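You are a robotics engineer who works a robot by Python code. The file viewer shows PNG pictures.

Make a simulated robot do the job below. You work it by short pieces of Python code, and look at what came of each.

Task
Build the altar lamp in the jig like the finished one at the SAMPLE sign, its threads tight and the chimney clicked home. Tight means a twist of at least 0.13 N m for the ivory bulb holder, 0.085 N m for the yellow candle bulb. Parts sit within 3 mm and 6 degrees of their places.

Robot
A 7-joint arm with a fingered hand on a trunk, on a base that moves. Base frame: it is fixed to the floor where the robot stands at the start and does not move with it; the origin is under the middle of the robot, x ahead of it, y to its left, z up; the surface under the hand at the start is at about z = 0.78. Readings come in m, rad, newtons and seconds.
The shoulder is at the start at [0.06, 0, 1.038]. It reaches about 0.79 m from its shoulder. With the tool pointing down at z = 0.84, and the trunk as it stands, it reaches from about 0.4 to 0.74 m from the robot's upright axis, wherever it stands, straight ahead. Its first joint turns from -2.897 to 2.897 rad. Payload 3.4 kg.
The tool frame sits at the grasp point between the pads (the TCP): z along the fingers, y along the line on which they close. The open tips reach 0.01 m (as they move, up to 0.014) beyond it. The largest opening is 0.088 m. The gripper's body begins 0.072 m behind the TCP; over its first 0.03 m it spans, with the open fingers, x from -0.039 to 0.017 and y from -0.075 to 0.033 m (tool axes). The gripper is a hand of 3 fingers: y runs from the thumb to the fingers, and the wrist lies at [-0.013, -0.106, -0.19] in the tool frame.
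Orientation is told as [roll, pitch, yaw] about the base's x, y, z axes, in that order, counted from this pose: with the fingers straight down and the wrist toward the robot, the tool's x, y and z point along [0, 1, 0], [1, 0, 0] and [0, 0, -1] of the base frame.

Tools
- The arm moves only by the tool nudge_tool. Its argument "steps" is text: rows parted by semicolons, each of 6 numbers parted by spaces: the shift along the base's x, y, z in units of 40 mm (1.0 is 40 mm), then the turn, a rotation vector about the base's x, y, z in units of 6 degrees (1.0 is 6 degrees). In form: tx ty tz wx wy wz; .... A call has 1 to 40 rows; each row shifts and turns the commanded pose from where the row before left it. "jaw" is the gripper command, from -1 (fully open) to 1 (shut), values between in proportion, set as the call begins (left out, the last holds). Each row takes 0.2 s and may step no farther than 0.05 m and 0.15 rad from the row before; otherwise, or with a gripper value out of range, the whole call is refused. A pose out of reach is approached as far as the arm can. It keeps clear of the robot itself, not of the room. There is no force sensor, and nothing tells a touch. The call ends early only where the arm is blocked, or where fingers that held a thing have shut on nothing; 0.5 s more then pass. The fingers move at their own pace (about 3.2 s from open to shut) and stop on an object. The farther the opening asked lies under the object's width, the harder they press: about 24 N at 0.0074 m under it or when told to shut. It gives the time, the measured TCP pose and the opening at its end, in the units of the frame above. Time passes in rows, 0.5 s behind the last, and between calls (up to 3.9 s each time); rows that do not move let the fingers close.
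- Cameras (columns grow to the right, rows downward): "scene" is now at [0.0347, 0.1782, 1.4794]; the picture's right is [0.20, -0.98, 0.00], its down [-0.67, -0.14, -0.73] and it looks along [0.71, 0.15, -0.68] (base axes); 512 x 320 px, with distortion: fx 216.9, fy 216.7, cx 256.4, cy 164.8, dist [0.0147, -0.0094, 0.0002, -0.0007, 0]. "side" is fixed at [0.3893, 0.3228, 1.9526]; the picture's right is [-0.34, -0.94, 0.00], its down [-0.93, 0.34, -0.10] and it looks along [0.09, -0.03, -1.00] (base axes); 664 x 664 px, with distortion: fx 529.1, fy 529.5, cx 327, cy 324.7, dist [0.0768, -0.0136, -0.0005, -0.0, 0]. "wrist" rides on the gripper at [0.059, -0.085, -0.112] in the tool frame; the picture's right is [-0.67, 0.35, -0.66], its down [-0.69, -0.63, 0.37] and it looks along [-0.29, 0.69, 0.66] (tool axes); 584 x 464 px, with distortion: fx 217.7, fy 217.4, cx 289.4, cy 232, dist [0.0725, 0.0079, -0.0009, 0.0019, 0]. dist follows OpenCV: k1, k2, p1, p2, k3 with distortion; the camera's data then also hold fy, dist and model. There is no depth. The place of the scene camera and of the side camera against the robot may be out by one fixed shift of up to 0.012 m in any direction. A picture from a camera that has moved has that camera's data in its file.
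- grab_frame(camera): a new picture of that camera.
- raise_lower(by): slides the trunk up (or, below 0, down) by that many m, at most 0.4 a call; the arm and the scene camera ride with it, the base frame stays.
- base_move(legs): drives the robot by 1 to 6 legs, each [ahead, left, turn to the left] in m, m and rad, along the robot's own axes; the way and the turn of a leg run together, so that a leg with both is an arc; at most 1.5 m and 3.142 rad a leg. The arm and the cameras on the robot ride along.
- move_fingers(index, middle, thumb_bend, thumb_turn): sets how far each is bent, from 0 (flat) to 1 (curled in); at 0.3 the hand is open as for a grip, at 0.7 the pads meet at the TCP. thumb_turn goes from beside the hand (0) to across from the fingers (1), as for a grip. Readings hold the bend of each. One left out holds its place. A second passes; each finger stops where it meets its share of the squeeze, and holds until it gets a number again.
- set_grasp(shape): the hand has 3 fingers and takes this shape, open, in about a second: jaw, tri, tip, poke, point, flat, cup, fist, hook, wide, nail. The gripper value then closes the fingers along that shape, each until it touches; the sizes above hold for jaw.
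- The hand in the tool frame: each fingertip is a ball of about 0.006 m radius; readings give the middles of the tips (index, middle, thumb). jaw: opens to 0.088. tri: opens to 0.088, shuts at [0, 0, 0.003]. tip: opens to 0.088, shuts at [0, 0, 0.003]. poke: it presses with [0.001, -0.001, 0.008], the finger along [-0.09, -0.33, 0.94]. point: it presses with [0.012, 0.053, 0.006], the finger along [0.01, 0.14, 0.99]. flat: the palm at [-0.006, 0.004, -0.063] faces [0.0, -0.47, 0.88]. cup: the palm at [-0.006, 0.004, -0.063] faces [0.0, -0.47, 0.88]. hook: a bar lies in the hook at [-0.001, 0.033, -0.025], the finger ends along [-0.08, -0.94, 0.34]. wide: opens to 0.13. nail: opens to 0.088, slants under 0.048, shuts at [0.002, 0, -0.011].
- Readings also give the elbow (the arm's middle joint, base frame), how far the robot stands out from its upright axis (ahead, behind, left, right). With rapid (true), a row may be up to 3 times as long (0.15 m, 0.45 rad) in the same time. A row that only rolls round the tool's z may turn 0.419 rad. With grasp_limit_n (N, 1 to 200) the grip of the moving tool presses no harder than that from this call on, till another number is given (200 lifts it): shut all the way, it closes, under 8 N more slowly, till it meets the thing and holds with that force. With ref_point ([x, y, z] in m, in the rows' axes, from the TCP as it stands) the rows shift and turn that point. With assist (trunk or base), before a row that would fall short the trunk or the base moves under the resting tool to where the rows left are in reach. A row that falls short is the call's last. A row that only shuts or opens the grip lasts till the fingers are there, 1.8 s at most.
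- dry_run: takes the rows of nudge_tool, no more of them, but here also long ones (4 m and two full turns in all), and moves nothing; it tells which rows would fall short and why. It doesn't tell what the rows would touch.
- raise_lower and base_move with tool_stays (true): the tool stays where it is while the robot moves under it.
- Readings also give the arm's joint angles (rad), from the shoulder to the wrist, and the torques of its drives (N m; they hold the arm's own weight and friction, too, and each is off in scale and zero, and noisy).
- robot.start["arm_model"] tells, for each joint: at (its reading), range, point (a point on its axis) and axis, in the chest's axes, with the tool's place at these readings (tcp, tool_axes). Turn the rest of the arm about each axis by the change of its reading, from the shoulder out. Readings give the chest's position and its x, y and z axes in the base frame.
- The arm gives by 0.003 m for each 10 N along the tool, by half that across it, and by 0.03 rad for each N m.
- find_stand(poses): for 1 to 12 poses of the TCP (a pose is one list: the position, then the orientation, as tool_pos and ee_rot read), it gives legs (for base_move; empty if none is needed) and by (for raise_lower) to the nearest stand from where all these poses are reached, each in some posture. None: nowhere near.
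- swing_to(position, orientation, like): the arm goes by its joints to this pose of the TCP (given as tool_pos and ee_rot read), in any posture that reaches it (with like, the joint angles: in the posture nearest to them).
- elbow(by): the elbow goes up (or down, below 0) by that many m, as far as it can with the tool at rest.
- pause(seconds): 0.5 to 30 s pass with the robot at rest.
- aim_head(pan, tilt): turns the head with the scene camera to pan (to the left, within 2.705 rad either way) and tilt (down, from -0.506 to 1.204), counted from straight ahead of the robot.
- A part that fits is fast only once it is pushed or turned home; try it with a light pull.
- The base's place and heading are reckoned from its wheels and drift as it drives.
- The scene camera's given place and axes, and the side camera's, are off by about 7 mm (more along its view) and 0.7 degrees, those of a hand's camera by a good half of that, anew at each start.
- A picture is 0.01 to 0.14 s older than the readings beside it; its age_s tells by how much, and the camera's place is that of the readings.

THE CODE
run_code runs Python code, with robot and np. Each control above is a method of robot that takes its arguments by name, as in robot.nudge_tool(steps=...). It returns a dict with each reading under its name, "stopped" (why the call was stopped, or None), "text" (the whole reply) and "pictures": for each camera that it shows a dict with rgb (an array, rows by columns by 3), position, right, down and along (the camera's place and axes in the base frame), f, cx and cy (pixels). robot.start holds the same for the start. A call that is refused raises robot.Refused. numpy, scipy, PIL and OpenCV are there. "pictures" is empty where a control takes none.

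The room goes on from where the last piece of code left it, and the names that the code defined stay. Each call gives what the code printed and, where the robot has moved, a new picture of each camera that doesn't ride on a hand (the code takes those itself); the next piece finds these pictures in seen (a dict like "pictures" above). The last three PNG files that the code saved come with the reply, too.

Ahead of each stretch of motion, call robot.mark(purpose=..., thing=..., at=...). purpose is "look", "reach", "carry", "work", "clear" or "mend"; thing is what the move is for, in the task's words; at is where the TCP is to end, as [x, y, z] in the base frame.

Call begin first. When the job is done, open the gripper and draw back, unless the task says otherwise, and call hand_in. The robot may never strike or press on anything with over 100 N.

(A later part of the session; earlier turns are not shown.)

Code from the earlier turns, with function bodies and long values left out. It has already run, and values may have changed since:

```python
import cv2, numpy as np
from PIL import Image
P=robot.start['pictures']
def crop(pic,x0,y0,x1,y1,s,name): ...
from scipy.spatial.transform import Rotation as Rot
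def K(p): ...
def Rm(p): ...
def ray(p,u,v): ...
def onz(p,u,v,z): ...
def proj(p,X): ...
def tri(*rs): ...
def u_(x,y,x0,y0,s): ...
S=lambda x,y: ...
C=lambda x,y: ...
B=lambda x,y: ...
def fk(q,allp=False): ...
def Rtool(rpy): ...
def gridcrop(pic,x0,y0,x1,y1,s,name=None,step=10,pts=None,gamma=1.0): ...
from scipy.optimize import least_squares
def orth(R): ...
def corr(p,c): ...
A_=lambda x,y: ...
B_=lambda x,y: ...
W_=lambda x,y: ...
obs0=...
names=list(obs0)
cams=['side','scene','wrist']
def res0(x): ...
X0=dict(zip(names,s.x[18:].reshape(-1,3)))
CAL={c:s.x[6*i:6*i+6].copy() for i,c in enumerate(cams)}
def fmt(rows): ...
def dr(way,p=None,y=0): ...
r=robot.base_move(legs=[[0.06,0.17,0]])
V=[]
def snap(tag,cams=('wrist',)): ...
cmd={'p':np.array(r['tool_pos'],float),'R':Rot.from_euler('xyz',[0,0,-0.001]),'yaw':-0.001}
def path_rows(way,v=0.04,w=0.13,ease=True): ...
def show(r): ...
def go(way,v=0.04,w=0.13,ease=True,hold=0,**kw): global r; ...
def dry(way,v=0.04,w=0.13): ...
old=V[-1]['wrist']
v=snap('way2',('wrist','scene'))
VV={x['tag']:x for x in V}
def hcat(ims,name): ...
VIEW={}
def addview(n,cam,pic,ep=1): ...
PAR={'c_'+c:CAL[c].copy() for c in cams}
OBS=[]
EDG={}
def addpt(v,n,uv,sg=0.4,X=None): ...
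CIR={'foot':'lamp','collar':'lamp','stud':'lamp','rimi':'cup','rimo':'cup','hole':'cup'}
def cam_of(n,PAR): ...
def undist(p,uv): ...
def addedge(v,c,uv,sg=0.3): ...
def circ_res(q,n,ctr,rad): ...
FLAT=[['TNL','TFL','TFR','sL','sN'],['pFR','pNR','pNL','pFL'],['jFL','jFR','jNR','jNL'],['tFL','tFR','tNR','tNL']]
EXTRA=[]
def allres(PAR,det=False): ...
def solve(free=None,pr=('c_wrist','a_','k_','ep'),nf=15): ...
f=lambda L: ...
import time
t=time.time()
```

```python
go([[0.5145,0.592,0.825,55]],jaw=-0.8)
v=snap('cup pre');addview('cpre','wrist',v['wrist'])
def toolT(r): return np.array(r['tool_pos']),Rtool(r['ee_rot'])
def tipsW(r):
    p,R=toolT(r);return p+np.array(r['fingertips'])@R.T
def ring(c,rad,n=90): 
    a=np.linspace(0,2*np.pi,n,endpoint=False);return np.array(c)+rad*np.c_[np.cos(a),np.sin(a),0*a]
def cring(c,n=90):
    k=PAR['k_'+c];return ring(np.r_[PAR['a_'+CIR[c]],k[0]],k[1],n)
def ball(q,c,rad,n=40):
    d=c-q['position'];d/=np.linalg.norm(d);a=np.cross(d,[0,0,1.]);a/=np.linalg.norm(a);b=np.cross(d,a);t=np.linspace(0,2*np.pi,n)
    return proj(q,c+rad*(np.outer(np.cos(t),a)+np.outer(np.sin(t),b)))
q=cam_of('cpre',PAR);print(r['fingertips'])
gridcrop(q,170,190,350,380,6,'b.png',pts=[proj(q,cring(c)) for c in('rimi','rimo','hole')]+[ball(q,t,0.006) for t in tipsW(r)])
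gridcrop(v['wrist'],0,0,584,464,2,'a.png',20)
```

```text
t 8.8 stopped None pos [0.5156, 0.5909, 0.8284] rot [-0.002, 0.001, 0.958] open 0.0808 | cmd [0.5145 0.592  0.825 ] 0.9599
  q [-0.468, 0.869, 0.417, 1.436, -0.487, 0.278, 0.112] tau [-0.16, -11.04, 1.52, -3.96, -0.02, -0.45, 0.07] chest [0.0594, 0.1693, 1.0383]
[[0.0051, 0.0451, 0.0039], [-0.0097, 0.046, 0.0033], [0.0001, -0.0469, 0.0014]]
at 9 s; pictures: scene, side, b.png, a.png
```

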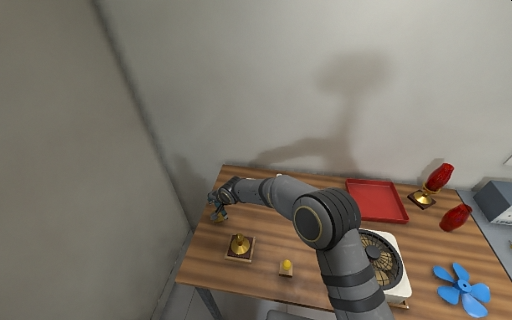

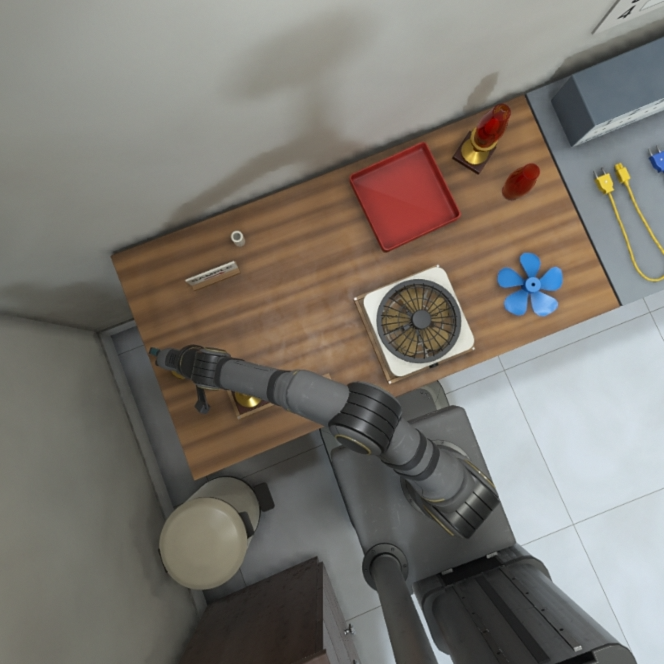

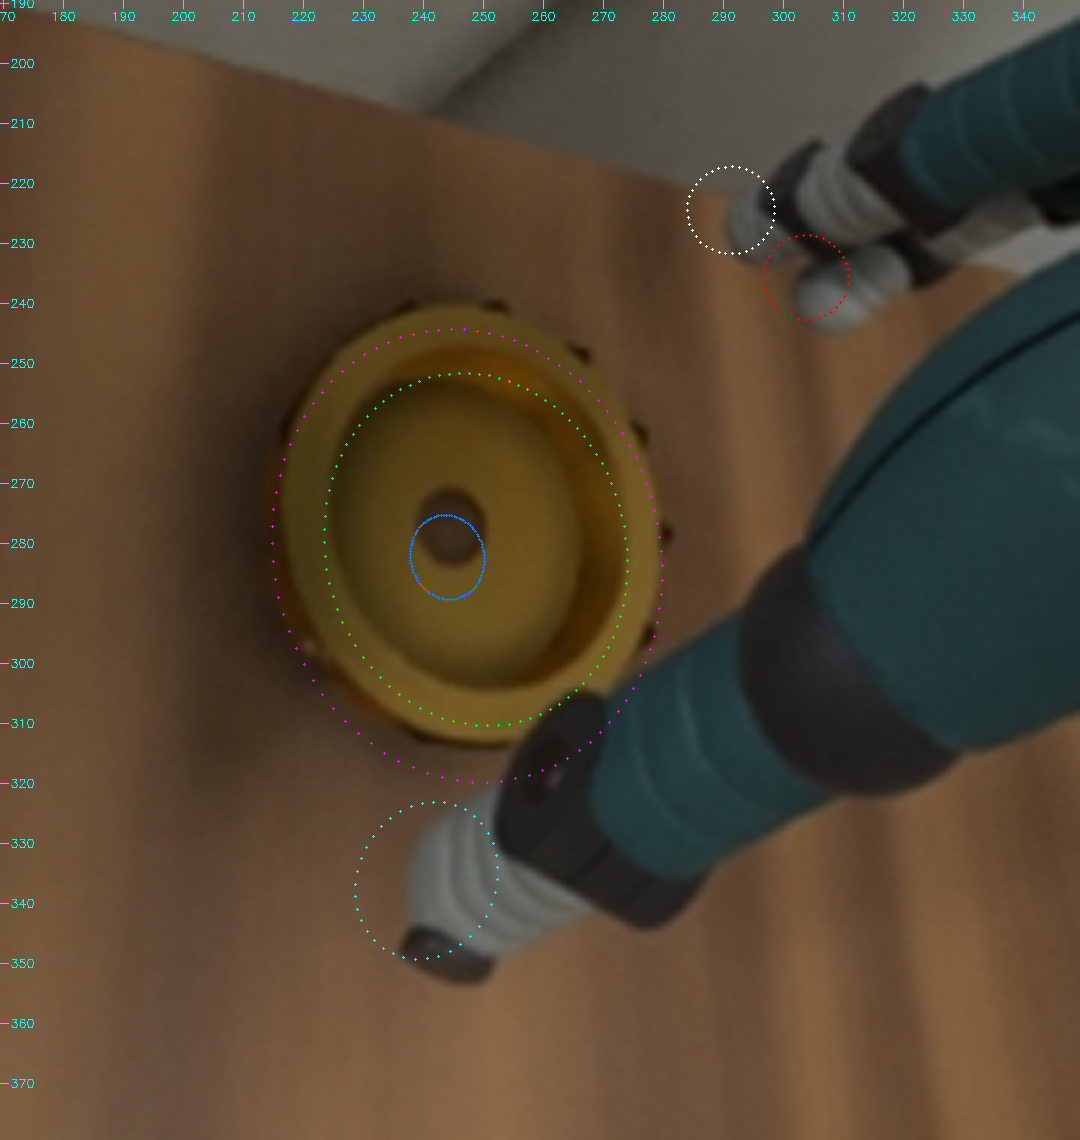

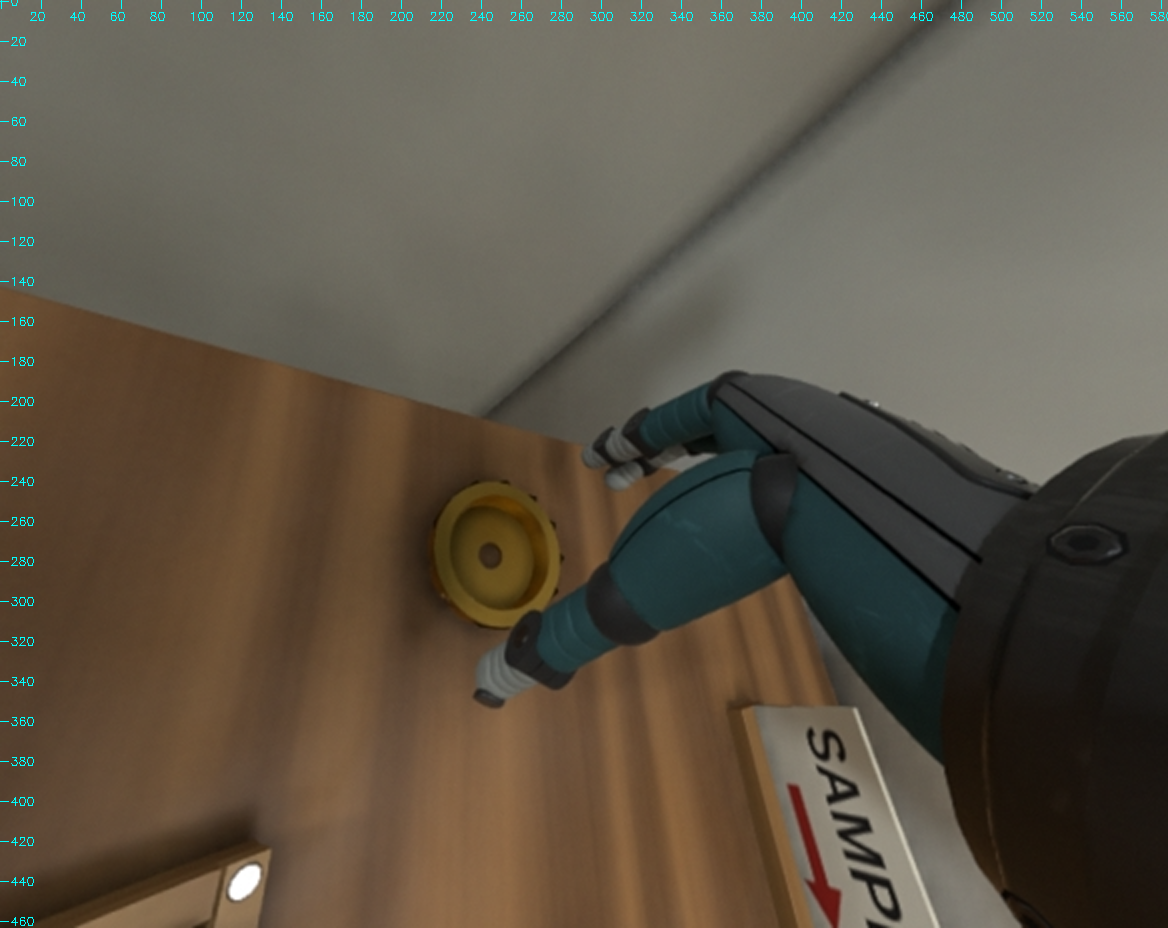

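```python
from scipy.ndimage import map_coordinates, gaussian_filter1d
def autoedge(q,X,w=1.6,thr=4,mask=None):
    uv=proj(q,X);t=np.roll(uv,-1,0)-np.roll(uv,1,0);n=np.c_[t[:,1],-t[:,0]];n/=np.linalg.norm(n,axis=1)[:,None]
    return autoedge2(q,uv,n,w,thr,mask)
def autoedge2(q,uv,n,w=1.6,thr=4,mask=None):
    im=q['rgb'].astype(float);s=np.arange(-w-1,w+1.001,0.1);out=[]
    for a,b in zip(uv,n):
        if not(3<a[0]<im.shape[1]-4 and 3<a[1]<im.shape[0]-4):continue
        if mask is not None and not mask(*a):continue
        pr=0
        for o in(-0.7,0,0.7):
            pts=a+s[:,None]*b+o*np.array([-b[1],b[0]])
            pr=pr+np.array([map_coordinates(im[...,c],[pts[:,1],pts[:,0]],order=1) for c in range(3)])/3
        g=np.linalg.norm(gaussian_filter1d(pr,5,axis=1,order=1),axis=0)*10
        i=10+np.argmax(g[10:-10])
        if 10<i<len(s)-11 and g[i]>thr: out.append(a+s[i]*b)
    return np.array(out)
f=lambda L:[u_(x,y,170,190,6) for x,y in L]
addedge('cpre','rimi',f([(332,510),(465,346),(626,550),(495,690),(380,640),(570,400)]),0.5)
addedge('cpre','rimo',f([(283,500),(455,304),(661,550),(490,743),(340,660)]),0.5)
addedge('cpre','hole',f([(418,527),(450,487),(487,530),(452,567)]),0.5)
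addpt('cpre','jFL',u_(244,881,0,0,2),0.5)
TIP=[]
def addtips(vn,r,uvs,sg=(1.0,1.0,2.0)):
    # tips given in the frame of the picture's nominal camera (independent of the pose noise)
    pic=VIEW[vn][1]
    for t,uv,s in zip(tipsW(r),uvs,sg):
        if uv is not None: TIP.append((pic,t,np.array(uv),s))
addtips('cpre',r,[(297.2,227),(308.6,238),(249,337.5)])
EXTRA.append(lambda PAR,Q:np.concatenate([(proj(corr(p,PAR['c_wrist']),t)[0]-uv)/s for p,t,uv,s in TIP]))
solve()
def refine(vn,cs,mask=None,**k):
    q=cam_of(vn,PAR)
    for c in cs:
        e=autoedge(q,cring(c,48),mask=mask,**k)
        if len(e)>5:addedge(vn,c,e,0.25)
refine('way1',['foot','collar','rimi','rimo','hole']);refine('way2',['foot','collar','rimi','rimo','hole']);refine('cpre',['rimi','rimo','hole'],mask=lambda u,v:not(u>254 and v>301))
solve(pr=('c_','a_','k_','ep','p_T','p_h','p_j','p_b'))
for k,x in allres(PAR,True).items():
    if np.sqrt(np.mean(x**2))>1.1:print(k,np.round(np.sqrt(np.mean(x**2)),2),x[:6])
q=cam_of('cpre',PAR)
gridcrop(q,170,190,350,380,6,'b.png',pts=[proj(q,cring(c)) for c in('rimi','rimo','hole')]+[ball(q,t,0.006) for t in tipsW(r)],gamma=0.6)
```

```text
cost 32.40373368417102 325
c_wrist [-0.0019  0.0002 -0.0001  0.0008 -0.0006 -0.0017] +- [0.6 0.7 1.6 2.5 2.  2. ]
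ep [-0.0017  0.0004  0.0009] +- [0.9 1.5 2. ]
a_lamp [0.4074 0.479 ] +- [1.2 0.6]
a_cup [0.5131 0.5963] +- [1.8 1. ]
k_foot [0.8063 0.0309] +- [2.2 0.2]
k_collar [0.8583 0.0143] +- [1.9 0.1]
k_stud [0.8751 0.0047] +- [1.9 0.1]
k_rimi [0.7905 0.0228] +- [2.4 0.3]
k_rimo [0.7907 0.029 ] +- [2.4 0.3]
k_hole [0.7808 0.0056] +- [2.4 0.2]
cost 97.08094953845031 862
c_side [ 0.0058  0.004  -0.0039  0.0019  0.008  -0.004 ] +- [6.1 5.6 2.6 4.8 5.1 2.8]
c_scene [ 0.0005 -0.0057 -0.0137 -0.004  -0.0136  0.0119] +- [3.5 3.9 2.4 4.5 3.8 3.2]
c_wrist [-0.0019  0.0002 -0.0008  0.0009 -0.0009 -0.0019] +- [0.6 0.6 1.5 2.  1.5 1.7]
ep [-0.0016  0.0005  0.0009] +- [0.9 1.5 2. ]
p_holder [0.7364 0.391  0.8201] +- [2.2 1.1 2.1]
p_bulb [0.3679 0.3233 0.8274] +- [2.1 1.5 6.1]
p_jFL [0.4458 0.5212 0.796 ] +- [1.2 0.6 1.8]
p_jFR [0.4489 0.4397 0.796 ] +- [1.3 0.6 1.8]
p_jNR [0.3671 0.4366 0.796 ] +- [1.1 0.6 1.8]
p_jNL [0.3644 0.5182 0.796 ] +- [1.1 0.7 1.8]
p_hub [0.4269 0.0903 0.8862] +- [1.2 1.1 2.8]
p_TNL [0.2733 0.6531 0.7784] +- [2.  2.3 3. ]
p_TFL [0.7999 0.6712 0.7784] +- [3.6 2.2 3. ]
p_TFR [ 0.8341 -0.3354  0.7784] +- [3.7 3.7 3. ]
a_lamp [0.4067 0.479 ] +- [1.2 0.6]
a_cup [0.5112 0.5954] +- [1.4 0.8]
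k_foot [0.8084 0.0306] +- [1.8 0.1]
k_collar [0.8595 0.0141] +- [1.7 0.1]
k_stud [0.8764 0.0047] +- [1.7 0.1]
k_rimi [0.793  0.0227] +- [1.8 0.1]
k_rimo [0.7931 0.0284] +- [1.8 0.2]
k_hole [0.7833 0.0054] +- [1.9 0.1]
scene 1.21 [ 0.0631 -0.7076 -1.7168 -0.5053 -1.6942  1.4833]
vway2 1.12 [ 0.0256  2.1903  1.2273  0.629  -0.1179 -0.8934]
at 9 s; pictures: b.png
```

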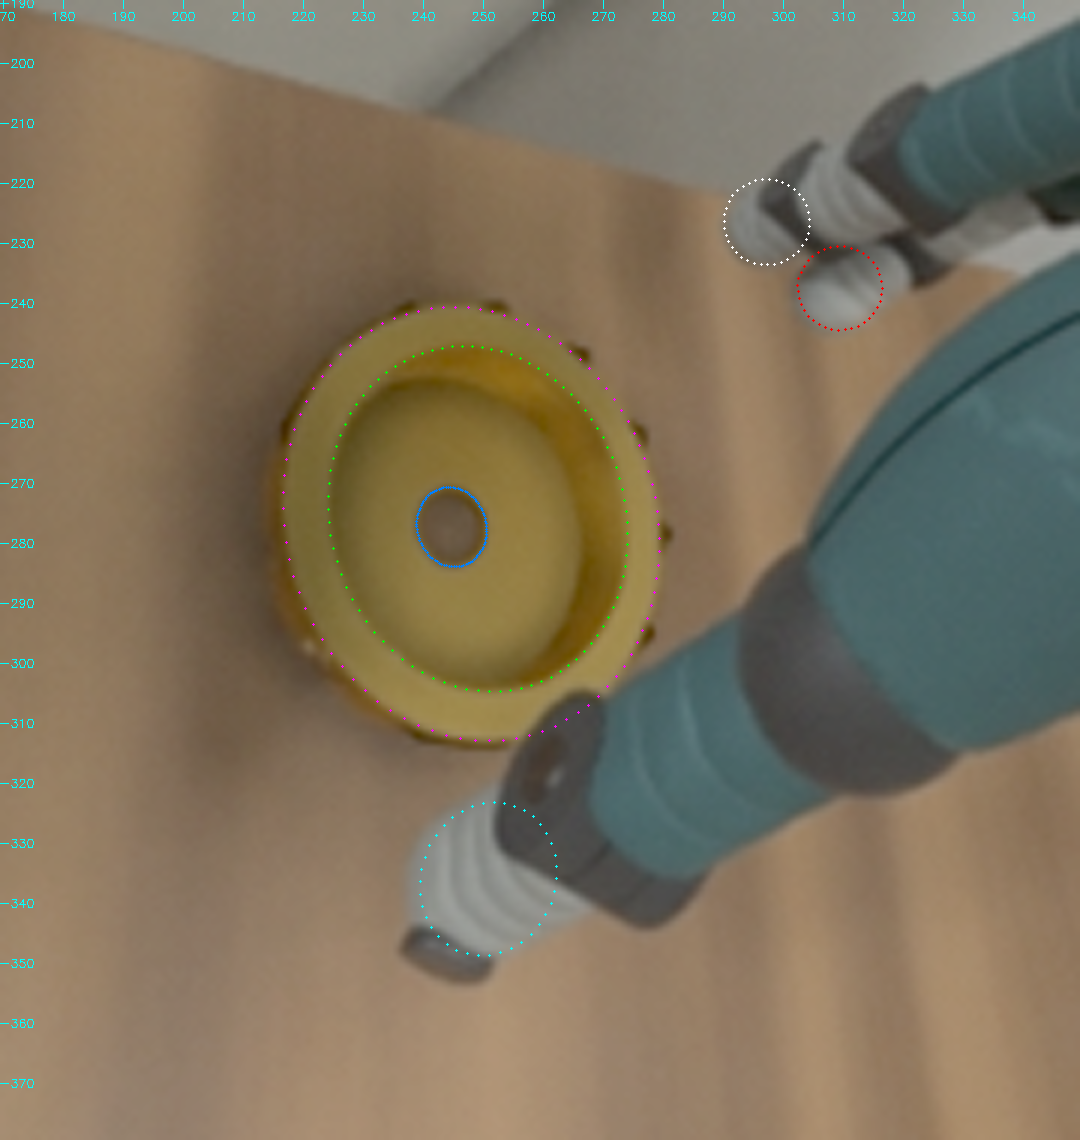

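```python
def sync():
    cmd['p']=np.array(r['tool_pos'],float)
def txy(yaw): 
    a=np.radians(yaw);return np.array([-np.sin(a),np.cos(a)]),np.array([np.cos(a),np.sin(a)])
sync()
g=PAR['a_cup']+0.001*txy(55)[0]
robot.mark(purpose='reach',thing='brass cup of the altar lamp',at=[*map(float,g),0.794])
go([[*g,0.812,55],[*g,0.794,55]],v=0.012,jaw=-0.62)
print(r['fingertips'],tipsW(r))
v=snap('cup down');addview('cdown','wrist',v['wrist'])
q=cam_of('cdown',PAR)
gridcrop(q,190,200,350,370,6,'b.png',pts=[proj(q,cring(c)) for c in('rimi','rimo','hole')]+[ball(q,t,0.006) for t in tipsW(r)],gamma=0.6)
```

```text
t 10.0 stopped None pos [0.5101, 0.5947, 0.7931] rot [-0.002, 0.001, 0.958] open 0.0723 | cmd [0.5104 0.596  0.794 ] 0.9599
  q [-0.527, 0.937, 0.349, 1.426, -0.501, 0.202, 0.15] tau [-0.36, -11.16, 1.53, -3.71, -0.03, -0.68, 0.04] chest [0.0595, 0.1693, 1.0383]
[[0.0043, 0.0419, 0.0041], [-0.0084, 0.041, 0.0037], [-0.0003, -0.0431, 0.0017]] [[0.5307 0.6314 0.7889]
 [0.5406 0.6234 0.7894]
 [0.4856 0.5593 0.7914]]
at 10 s; pictures: scene, side, b.png
```

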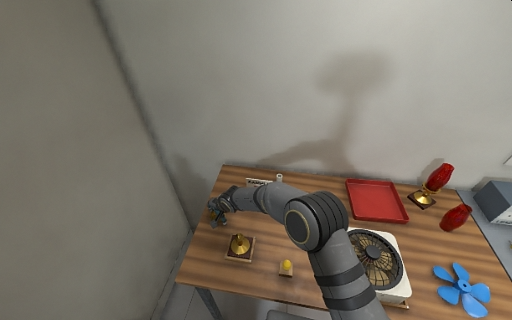

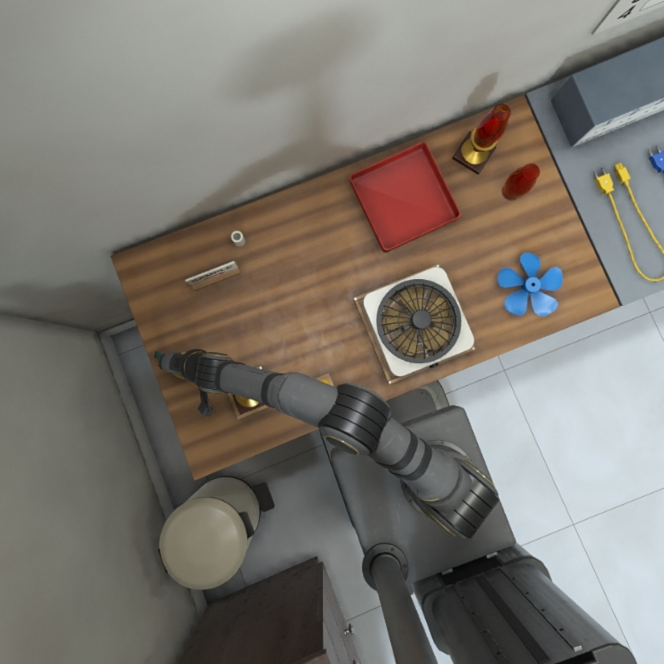

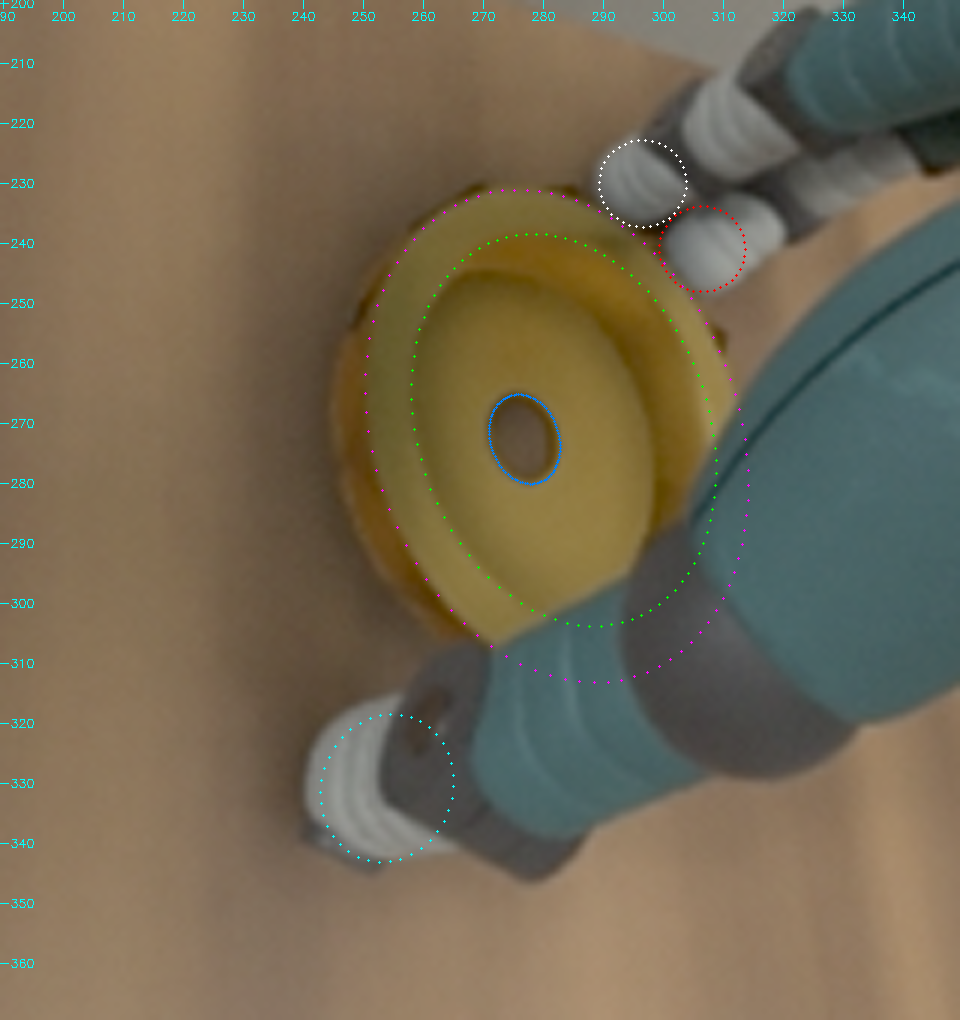

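```python
refine('cdown',['rimi','rimo','hole'],mask=lambda u,v:not(v>296 and u>268) and not(u>302 and v>262) and not(u>288 and v<238))
sync()
go([[*(cmd['p']+[0,0.0005,-0.001]),55]],jaw=1,grasp_limit_n=10,hold=3)
print(r['fingertips'],tipsW(r),r['bend'])
v=snap('cup grip');q=corr(v['wrist'],PAR['c_wrist'])
gridcrop(q,190,200,350,370,6,'b.png',pts=[proj(q,cring(c)) for c in('rimi','rimo','hole')]+[ball(q,t,0.006) for t in tipsW(r)],gamma=0.6)
```

```text
t 11.3 stopped None pos [0.5098, 0.5955, 0.791] rot [-0.002, 0.001, 0.958] open 0.0493 | cmd [0.5101 0.5952 0.7921] 0.9599
  q [-0.531, 0.942, 0.347, 1.422, -0.501, 0.201, 0.15] tau [0.12, -11.64, 1.83, -3.73, -0.01, -0.56, 0.01] chest [0.0595, 0.1693, 1.0383]
[[0.0042, 0.0292, 0.0032], [-0.0084, 0.0311, 0.0039], [0.0004, -0.0323, 0.0037]] [[0.5232 0.6218 0.7878]
 [0.5346 0.6161 0.7871]
 [0.4909 0.5693 0.7873]] [0.48, 0.48, 0.47, 1.0]
at 11 s; pictures: scene, side, b.png
```

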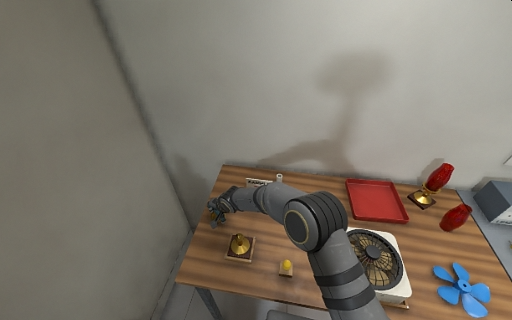

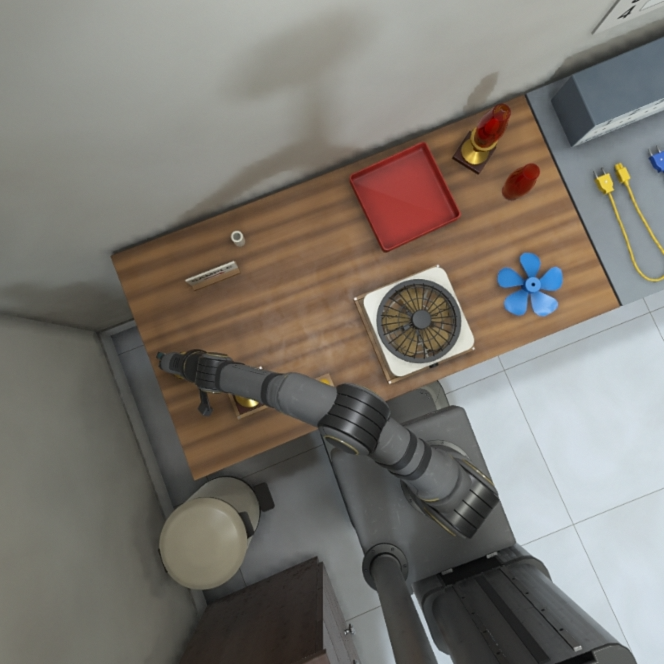

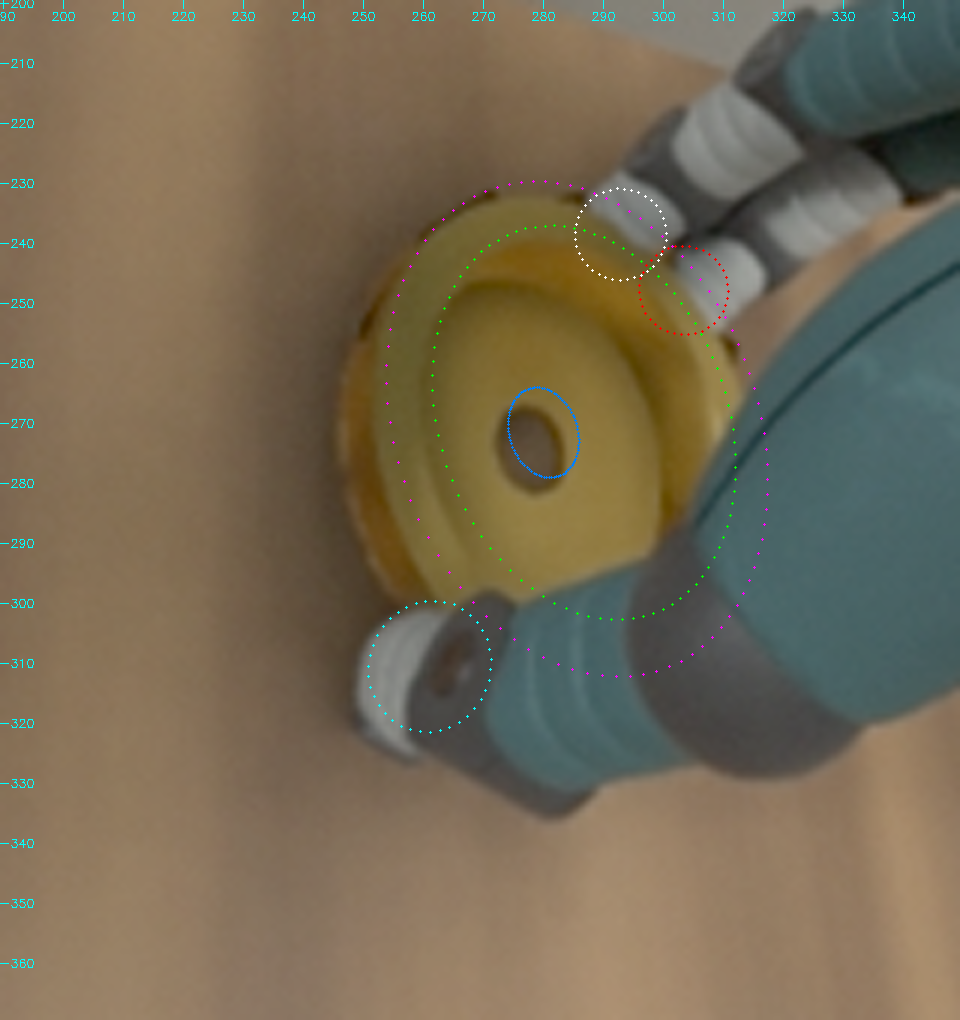

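```python
sync()
g=PAR['a_lamp']+0.001*txy(35)[0]
robot.mark(purpose='carry',thing='brass cup onto the stud of the lamp foot in the jig',at=[*map(float,g),0.870])
p=cmd['p']
go([[p[0],p[1],0.82,55],[0.495,0.578,0.875,52],[0.46,0.54,0.908,45],[0.42,0.495,0.908,37],[*g,0.897,35]],v=0.028)
print(r['fingertips'])
v=snap('cup over');addview('cover','wrist',v['wrist']);q=cam_of('cover',PAR)
gridcrop(q,130,190,350,390,5,'b.png',pts=[proj(q,cring(c)) for c in('foot','collar','stud')]+[proj(q,[PAR['p_'+n] for n in FLAT[2]])],gamma=0.7)
```

```text
t 14.7 stopped None pos [0.4064, 0.482, 0.8971] rot [0.0, 0.001, 0.615] open 0.0484 | cmd [0.4061 0.4798 0.897 ] 0.6109
  q [-0.974, 0.175, -0.122, 2.206, -0.768, 0.182, 0.965] tau [0.65, -6.4, -0.29, -3.64, 0.01, -0.47, -0.07] chest [0.0591, 0.1691, 1.0383]
[[0.0055, 0.0292, 0.0033], [-0.0103, 0.0303, 0.0027], [0.0006, -0.0315, 0.0033]]
at 15 s; pictures: scene, side, b.png
```

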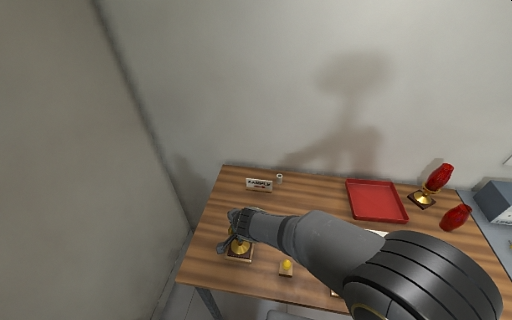

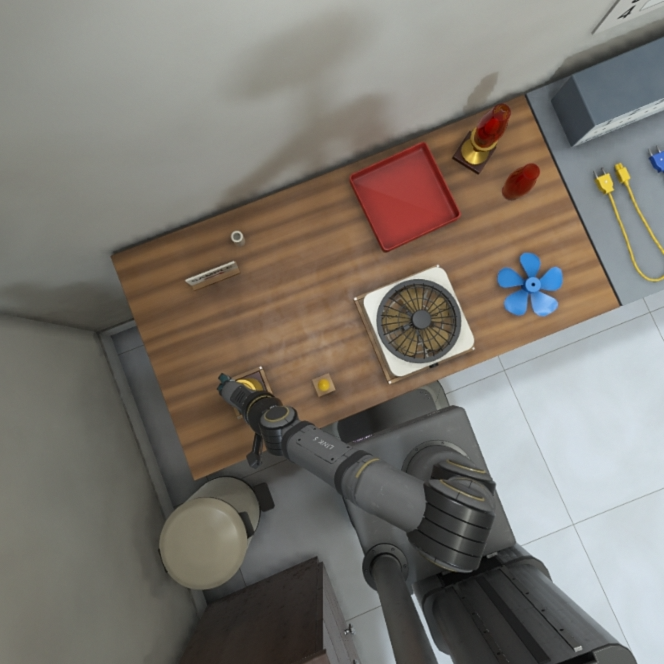

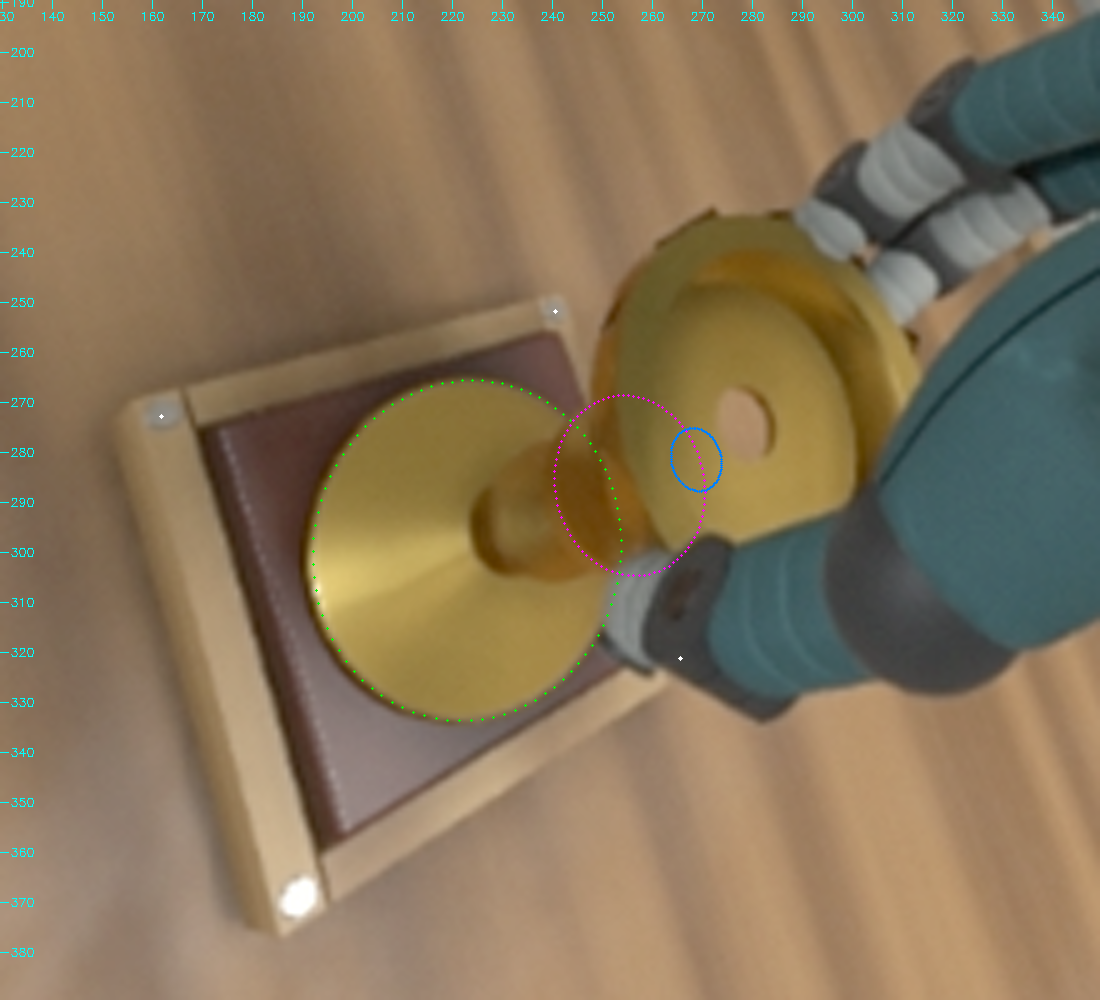

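```python
def pinfit(q,n,rad=0.0026):
    X=PAR['p_'+n].copy()
    for it in range(3):
        e=autoedge(q,ring(X,rad,24),w=1.6,thr=3)
        if len(e)<10: return None
        nn=undist(q,e);s=least_squares(lambda x:circ_res(q,nn,np.r_[x[:2],X[2]],x[2]),np.r_[X[:2],rad],x_scale=.001,loss='soft_l1',f_scale=0.3)
        X[:2]=s.x[:2];rad=s.x[2]
    return proj(q,X)[0],rad,np.std(s.fun)
def addpins(vn,ns):
    global OBS
    q=cam_of(vn,PAR)
    for n in ns:
        o=pinfit(q,n);print(vn,n,o,proj(q,PAR['p_'+n])[0])
        if o is not None:
            OBS[:]=[x for x in OBS if not(x[0]==vn and x[1]==n)];addpt(vn,n,o[0],0.2)
addpins('cover',['jFL','jNL','jNR']);addpins('way1',FLAT[2]);addpins('way2',['jFL','jFR']);addpins('cpre',['jFL'])
_allres=allres
def allres(PAR,det=False):
    R=_allres(PAR,True)
    for n in VIEW: R['v'+n]=PAR['v_'+n]/np.repeat([.0005,.0015],3)
    return R if det else np.concatenate(list(R.values()))
solve(pr=('c_w','a_','k_','v_c','v_way','p_j'))
def fitheld(q,circs,X,mask=None,tilt=True,zprior=None,w=1.8,its=4,rv0=None,ts=0.03):
    # circs: list of (dz, r); returns centre & tilt
    x=np.r_[X,(0,0) if rv0 is None else rv0]
    for it in range(its):
        R=Rot.from_rotvec([x[3],x[4],0]).as_matrix()
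        E=[autoedge(q,ring([0,0,c[0]],c[1],60)@R.T+x[:3],w=w,mask=(c[2] if len(c)>2 else mask)) for c in circs];N=[undist(q,e) for e in E]
        def rs(x):
            R=Rot.from_rotvec([x[3],x[4],0]).as_matrix();q2=dict(q);q2['position']=R.T@(q['position']-x[:3]);q2['right'],q2['down'],q2['along']=Rm(q)@R
            o=[circ_res(q2,n,np.array([0,0,c[0]]),c[1])/0.4 for n,c in zip(N,circs)]+[x[3:]/(ts if tilt else 1e-4)]
            if zprior:o.append([(x[2]-zprior[0])/zprior[1]])
            return np.concatenate(o)
        s=least_squares(rs,x,x_scale=.001,loss='soft_l1');x=s.x
    return x,np.sqrt(np.diag(np.linalg.inv(s.jac.T@s.jac))),E
zr=PAR['k_rimi'][0];CUP=[(0,PAR['k_rimi'][1]),(0,PAR['k_rimo'][1]),(PAR['k_hole'][0]-zr,PAR['k_hole'][1])]
mk=lambda u,v:not(v>293 and u>263) and not(u>303 and v>262) and v<298
VV={x['tag']:x for x in V}
qg=corr(VV['cup grip']['wrist'],PAR['c_wrist'])
xg,sg,E=fitheld(qg,CUP,np.r_[PAR['a_cup']-0.0015*txy(55)[1],zr-0.001],mk,zprior=(zr,0.0007));print('grip',xg,sg,'in cam',Rm(qg)@(xg[:3]-qg['position']))
q=cam_of('cover',PAR);Xh=q['position']+Rm(q).T@Rm(qg)@(xg[:3]-qg['position']);print(Xh)
for tl in(False,True):
    xh,sg,E=fitheld(q,CUP,Xh,mk,tilt=tl);print('held',xh,sg,'off',xh[:2]-PAR['a_lamp'])
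gridcrop(q,235,220,325,320,10,'b.png',pts=E,gamma=0.7)
```

```text
cover jFL (array([240.5122, 252.1547]), np.float64(0.0043250723431810835), np.float64(0.4573599159735088)) [240.5311 251.7123]
cover jNL (array([161.5646, 271.0535]), np.float64(0.0032435928895138354), np.float64(0.448917830938131)) [161.8382 272.7837]
cover jNR (array([189.5656, 368.9902]), np.float64(0.002517016281000154), np.float64(0.19183677062448534)) [189.2731 370.1331]
way1 jFL (array([136.4384, 235.389 ]), np.float64(0.0032658023191324565), np.float64(0.3934666043899473)) [136.9984 236.3678]
way1 jFR (array([164.0359, 299.5547]), np.float64(0.002387187519752142), np.float64(0.0692803406858703)) [164.1161 299.4534]
way1 jNR (array([ 54.5197, 348.4635]), np.float64(0.0021994860529054284), np.float64(0.13382832098665268)) [ 54.4332 348.6567]
way1 jNL (array([ 20.0386, 259.4368]), np.float64(0.003717436004715905), np.float64(0.45638544353417265)) [ 19.9766 259.9695]
way2 jFL (array([162.7749, 303.5542]), np.float64(0.0022605209920972657), np.float64(0.4350534968717954)) [162.514  303.7894]
way2 jFR (array([178.8371, 404.8204]), np.float64(0.002431104380820463), np.float64(0.13964813345467506)) [178.7227 404.7319]
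cpre jFL (array([122.1174, 440.5819]), np.float64(0.00238789107105473), np.float64(0.08718276415257886)) [121.8672 440.2688]
cost 129.8259430033668 982
c_wrist [-0.0018  0.0003 -0.0004  0.0006 -0.0009 -0.002 ] +- [0.6 0.6 1.4 2.  1.5 1.8]
v_way1 [ 0.0004  0.      0.0001 -0.0004 -0.0003  0.0003] +- [0.4 0.4 0.4 1.3 1.2 1.1]
v_way2 [ 0.0001  0.0007  0.0005  0.001   0.0002 -0.0007] +- [0.3 0.3 0.4 1.4 1.2 1.1]
p_jFL [0.4463 0.5214 0.7956] +- [1.1 0.6 1.5]
p_jFR [0.4494 0.4396 0.7956] +- [1.2 0.6 1.5]
p_jNR [0.3677 0.4366 0.7957] +- [1.1 0.6 1.5]
p_jNL [0.365  0.5189 0.7955] +- [1.  0.6 1.5]
a_lamp [0.4071 0.4789] +- [1.1 0.6]
a_cup [0.5121 0.5958] +- [1.3 0.7]
k_foot [0.8081 0.0306] +- [1.6 0.1]
k_collar [0.8592 0.0141] +- [1.5 0.1]
k_stud [0.8762 0.0047] +- [1.6 0.1]
k_rimi [0.7919 0.0228] +- [1.5 0.1]
k_rimo [0.792  0.0285] +- [1.5 0.1]
k_hole [0.7821 0.0054] +- [1.6 0. ]
v_cpre [-0.     -0.0002 -0.0009 -0.0004 -0.0001 -0.0004] +- [0.3 0.3 0.4 1.5 1.5 1.3]
v_cdown [-0.0001 -0.0001 -0.     -0.0001 -0.0006 -0.    ] +- [0.3 0.3 0.4 1.5 1.5 1.5]
v_cover [-0.0001 -0.0004  0.     -0.0001 -0.0002  0.0003] +- [0.4 0.4 0.4 1.5 1.5 1.4]
grip [0.5107 0.5936 0.7914 0.0041 0.0097] [0.0003 0.0001 0.0003 0.0055 0.0044] in cam [-0.0016  0.0268  0.1494]
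[0.4071 0.4807 0.8982]
held [0.4075 0.4807 0.8982 0.     0.    ] [0.0003 0.0001 0.0004 0.0001 0.0001] off [0.0004 0.0018]
held [0.4061 0.4805 0.8998 0.0138 0.036 ] [0.0004 0.0001 0.0005 0.0084 0.0062] off [-0.001   0.0016]
at 15 s; pictures: b.png
```

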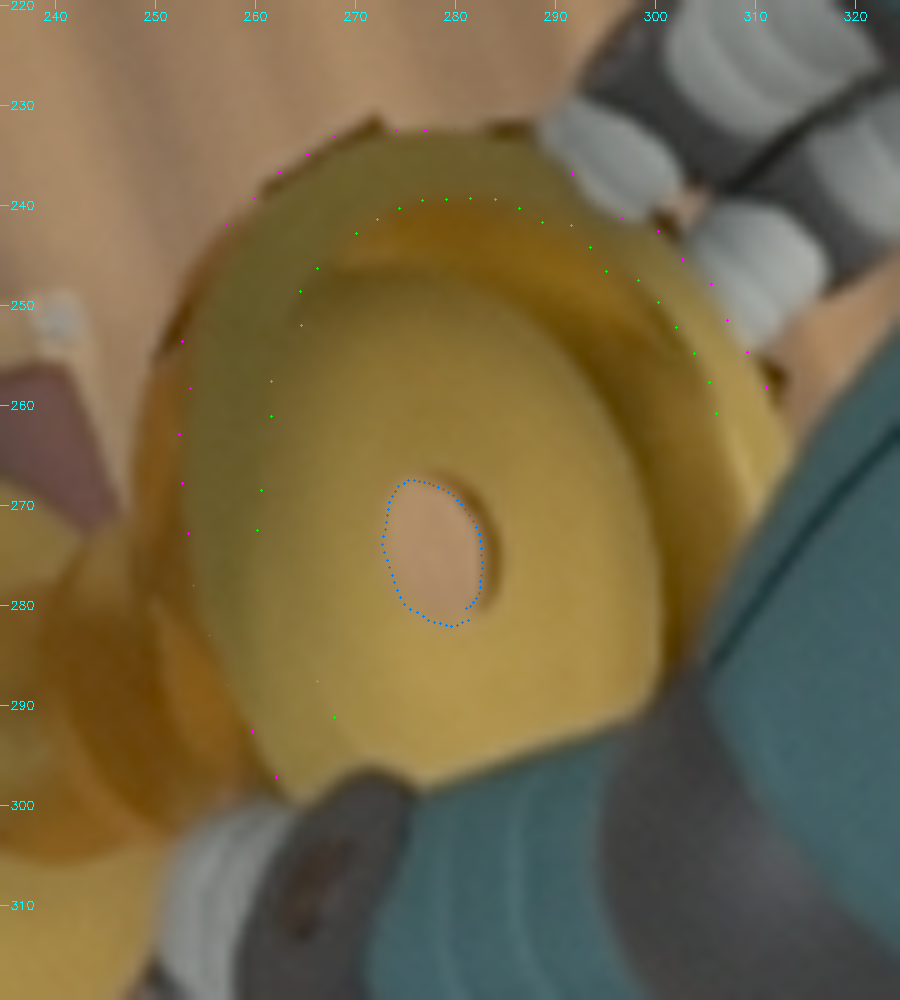

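```python
def pinfit(q,n,rad=0.0024):
    X=PAR['p_'+n].copy();im=q['rgb'].astype(float)
    g=np.linspace(-0.0038,0.0038,39);gx,gy=np.meshgrid(g,g);m=np.hypot(gx,gy)<0.0037
    for it in range(6):
        W=X+np.c_[gx[m],gy[m],0*gx[m]];uv=proj(q,W)
        if uv.min()<1 or uv[:,0].max()>im.shape[1]-2 or uv[:,1].max()>im.shape[0]-2:return None
        c=np.array([map_coordinates(im[...,k],[uv[:,1],uv[:,0]],order=1) for k in range(3)])
        s=c[2]-0.55*c[0];lo,hi=np.percentile(s,[20,92]);w=np.clip((s-lo)/(hi-lo)-0.3,0,0.4)
        X=(W*w[:,None]).sum(0)/w.sum()
    if hi-lo<12:return None
    return proj(q,X)[0],round(float(np.sqrt(w.sum()/0.4*0.0002**2/np.pi)),4),round(float(hi-lo))
addpins('cover',['jFL','jNL','jNR']);addpins('way1',FLAT[2]);addpins('way2',['jFL','jFR']);addpins('cpre',['jFL'])
solve(pr=('c_w','a_','k_','v_cover','p_j'))
qg=corr(VV['cup grip']['wrist'],PAR['c_wrist']);zr=PAR['k_rimi'][0]
xg,sg,E=fitheld(qg,CUP,xg[:3],mk,zprior=(zr,0.0007),tilt=False)
q=cam_of('cover',PAR);cup_c=Rm(qg)@(xg[:3]-qg['position']);Xh=q['position']+Rm(q).T@cup_c;print(Xh)
d=np.r_[PAR['a_lamp']-Xh[:2],PAR['k_stud'][0]+0.0118+0.002-Xh[2]];print(d)
assert np.abs(d[:2]).max()<0.003 and -0.011<d[2]<0
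sync();p=cmd['p'].copy()
go([[*(p+d*[1,1,0.5]),35],[*(p+d),35]],v=0.004)
v=snap('cup near');addview('cnear','wrist',v['wrist']);addpins('cnear',['jFL','jNL','jNR']);solve(free=['v_cnear'],pr='v_');q=cam_of('cnear',PAR)
Xh=q['position']+Rm(q).T@cup_c;print(Xh,PAR['a_lamp'])
hcat([gridcrop(q,255,250,305,300,12,gamma=0.7),gridcrop(q,255,250,305,300,12,pts=[proj(q,cring('stud',30))],gamma=0.7)],'b.png')
```

```text
cover jFL (array([240.4575, 251.5446]), 0.0023, 20) [240.4865 251.0981]
cover jNL (array([162.2094, 272.2473]), 0.0023, 30) [161.7818 271.3157]
cover jNR (array([189.4664, 369.0252]), 0.0025, 83) [189.4147 369.0441]
way1 jFL (array([137.3333, 236.1287]), 0.0021, 22) [136.9842 236.1963]
way1 jFR (array([163.962 , 299.5429]), 0.0023, 57) [164.1559 299.5223]
way1 jNR (array([ 54.5645, 348.4599]), 0.0023, 69) [ 54.6218 348.4301]
way1 jNL (array([ 19.8211, 259.8757]), 0.0022, 35) [ 19.8987 259.1805]
way2 jFL (array([162.7921, 303.757 ]), 0.0023, 41) [162.6076 303.558 ]
way2 jFR (array([178.7592, 404.8576]), 0.0024, 90) [178.7712 404.8228]
cpre jFL (array([122.0676, 440.5419]), 0.0024, 105) [122.0982 440.562 ]
cost 115.79385115787542 982
c_wrist [-0.0018  0.0003 -0.0007  0.001  -0.0007 -0.0027] +- [0.6 0.6 1.5 2.  1.5 1.8]
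p_jFL [0.4463 0.5211 0.7956] +- [1.2 0.6 1.5]
p_jFR [0.4493 0.4395 0.7956] +- [1.2 0.6 1.5]
p_jNR [0.3676 0.4365 0.7956] +- [1.1 0.6 1.5]
p_jNL [0.3647 0.5182 0.7957] +- [1.1 0.6 1.5]
a_lamp [0.407  0.4788] +- [1.1 0.6]
a_cup [0.5117 0.5955] +- [1.3 0.7]
k_foot [0.808  0.0306] +- [1.6 0.1]
k_collar [0.8591 0.0141] +- [1.5 0.1]
k_stud [0.876  0.0047] +- [1.6 0.1]
k_rimi [0.7923 0.0228] +- [1.6 0.1]
k_rimo [0.7924 0.0284] +- [1.6 0.1]
k_hole [0.7825 0.0054] +- [1.6 0. ]
v_cover [-0.0003 -0.0003  0.0004 -0.0002  0.      0.0002] +- [0.4 0.3 0.5 1.5 1.5 1.3]
[0.4071 0.4809 0.8982]
[-0.0001 -0.002  -0.0084]
t 15.8 stopped None pos [0.405, 0.4772, 0.8886] rot [0.0, 0.001, 0.615] open 0.0484 | cmd [0.4063 0.48   0.8887] 0.6109
  q [-1.021, 0.192, -0.178, 2.222, -0.843, 0.148, 1.044] tau [-0.39, -6.23, -0.64, -3.5, -0.16, -0.39, 0.05] chest [0.0591, 0.1691, 1.0383]
cnear jFL (array([243.1486, 246.4136]), 0.0022, 20) [244.4578 245.1498]
cnear jNL (array([164.1233, 265.8531]), 0.0023, 31) [165.8142 264.1395]
cnear jNR (array([192.6642, 364.5766]), 0.0024, 87) [194.1591 361.8696]
cost 121.99684469865646 994
v_cnear [ 0.0013  0.001   0.0004  0.0009 -0.0012 -0.0006] +- [0.2 0.2 0.4 1.6 1.7 1.3]
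[0.4071 0.4773 0.8899] [0.407  0.4788]
at 16 s; pictures: scene, side, b.png
```

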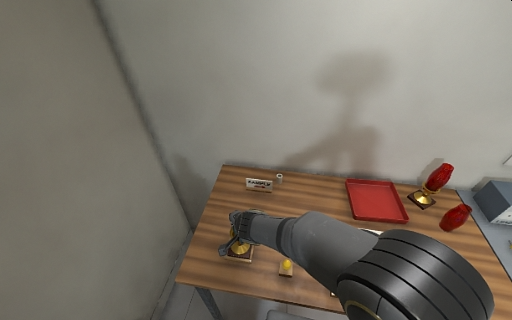

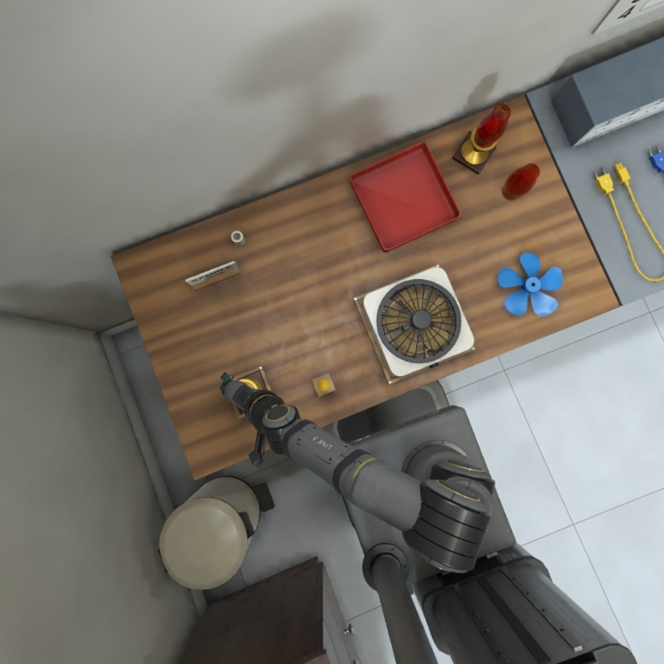

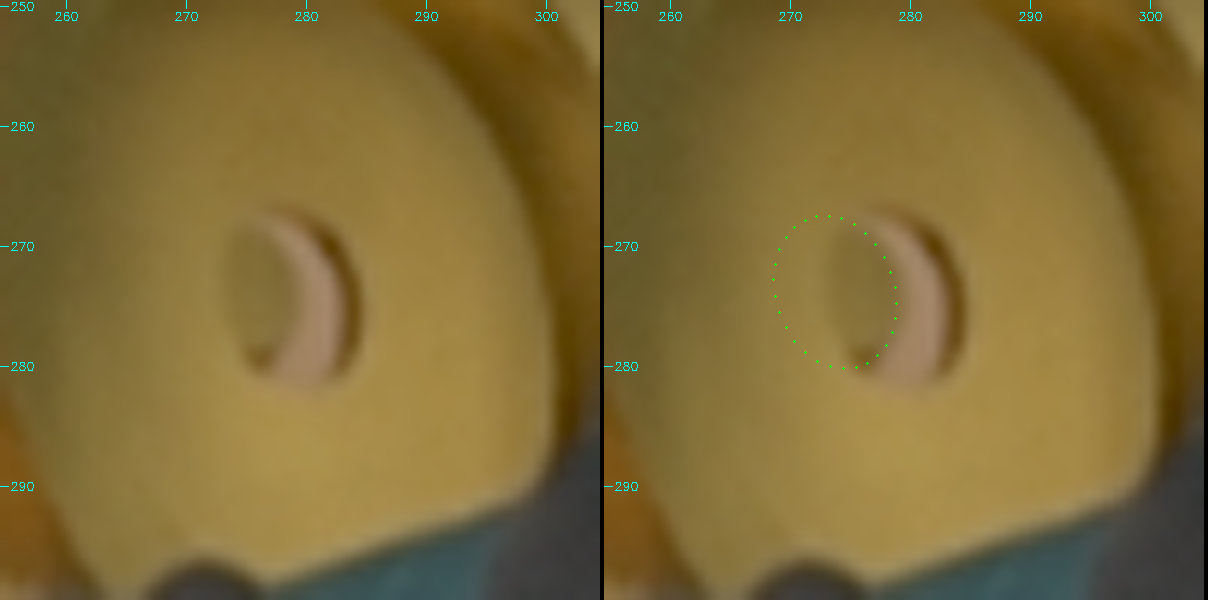

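```python
cmd['p']=np.array([0.4055,0.4799,0.8872])+[0.0006,-0.0012,0.0016]   # running commanded pose from now on
def rel(d,dyaw=0,**k): return go([[*(cmd['p']+d),np.degrees(cmd['yaw'])+dyaw]],**k)
def locate(tag,pins=('jFL','jNL','jNR')):
    v=snap(tag);addview(tag,'wrist',v['wrist']);addpins(tag,pins);solve(free=['v_'+tag],pr='v_');return cam_of(tag,PAR)
p=cmd['p'].copy()
go([[*(p+[0,0.0013,-0.0005]),35],[*(p+[0,0.0013,-0.0045]),35]],v=0.0015)
q=locate('c3');Xh=q['position']+Rm(q).T@cup_c;print(Xh,PAR['a_lamp'])
hcat([gridcrop(q,255,250,305,300,12,gamma=0.7),gridcrop(q,255,250,305,300,12,pts=[proj(q,cring('stud',30))],gamma=0.7)],'b.png')
```

```text
t 17.4 stopped None pos [0.4063, 0.4805, 0.882] rot [0.0, 0.001, 0.615] open 0.0471 | cmd [0.4061 0.48   0.8843] 0.6109
  q [-1.063, 0.213, -0.216, 2.22, -0.885, 0.134, 1.098] tau [-0.09, -6.42, -0.5, -3.52, -0.09, -0.41, 0.01] chest [0.0591, 0.1691, 1.0383]
c3 jFL (array([246.0363, 246.5866]), 0.0022, 19) [248.1095 246.3208]
c3 jNL (array([166.4288, 266.3828]), 0.0023, 30) [168.6606 266.1755]
c3 jNR (array([195.6193, 367.5153]), 0.0024, 84) [197.9022 367.2273]
cost 128.49145364292679 1006
v_c3 [ 0.0011 -0.0004  0.0013 -0.0001 -0.001  -0.0004] +- [0.2 0.2 0.4 1.4 1.7 1.2]
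[0.4072 0.4795 0.8844] [0.407  0.4788]
at 17 s; pictures: scene, side, b.png
```

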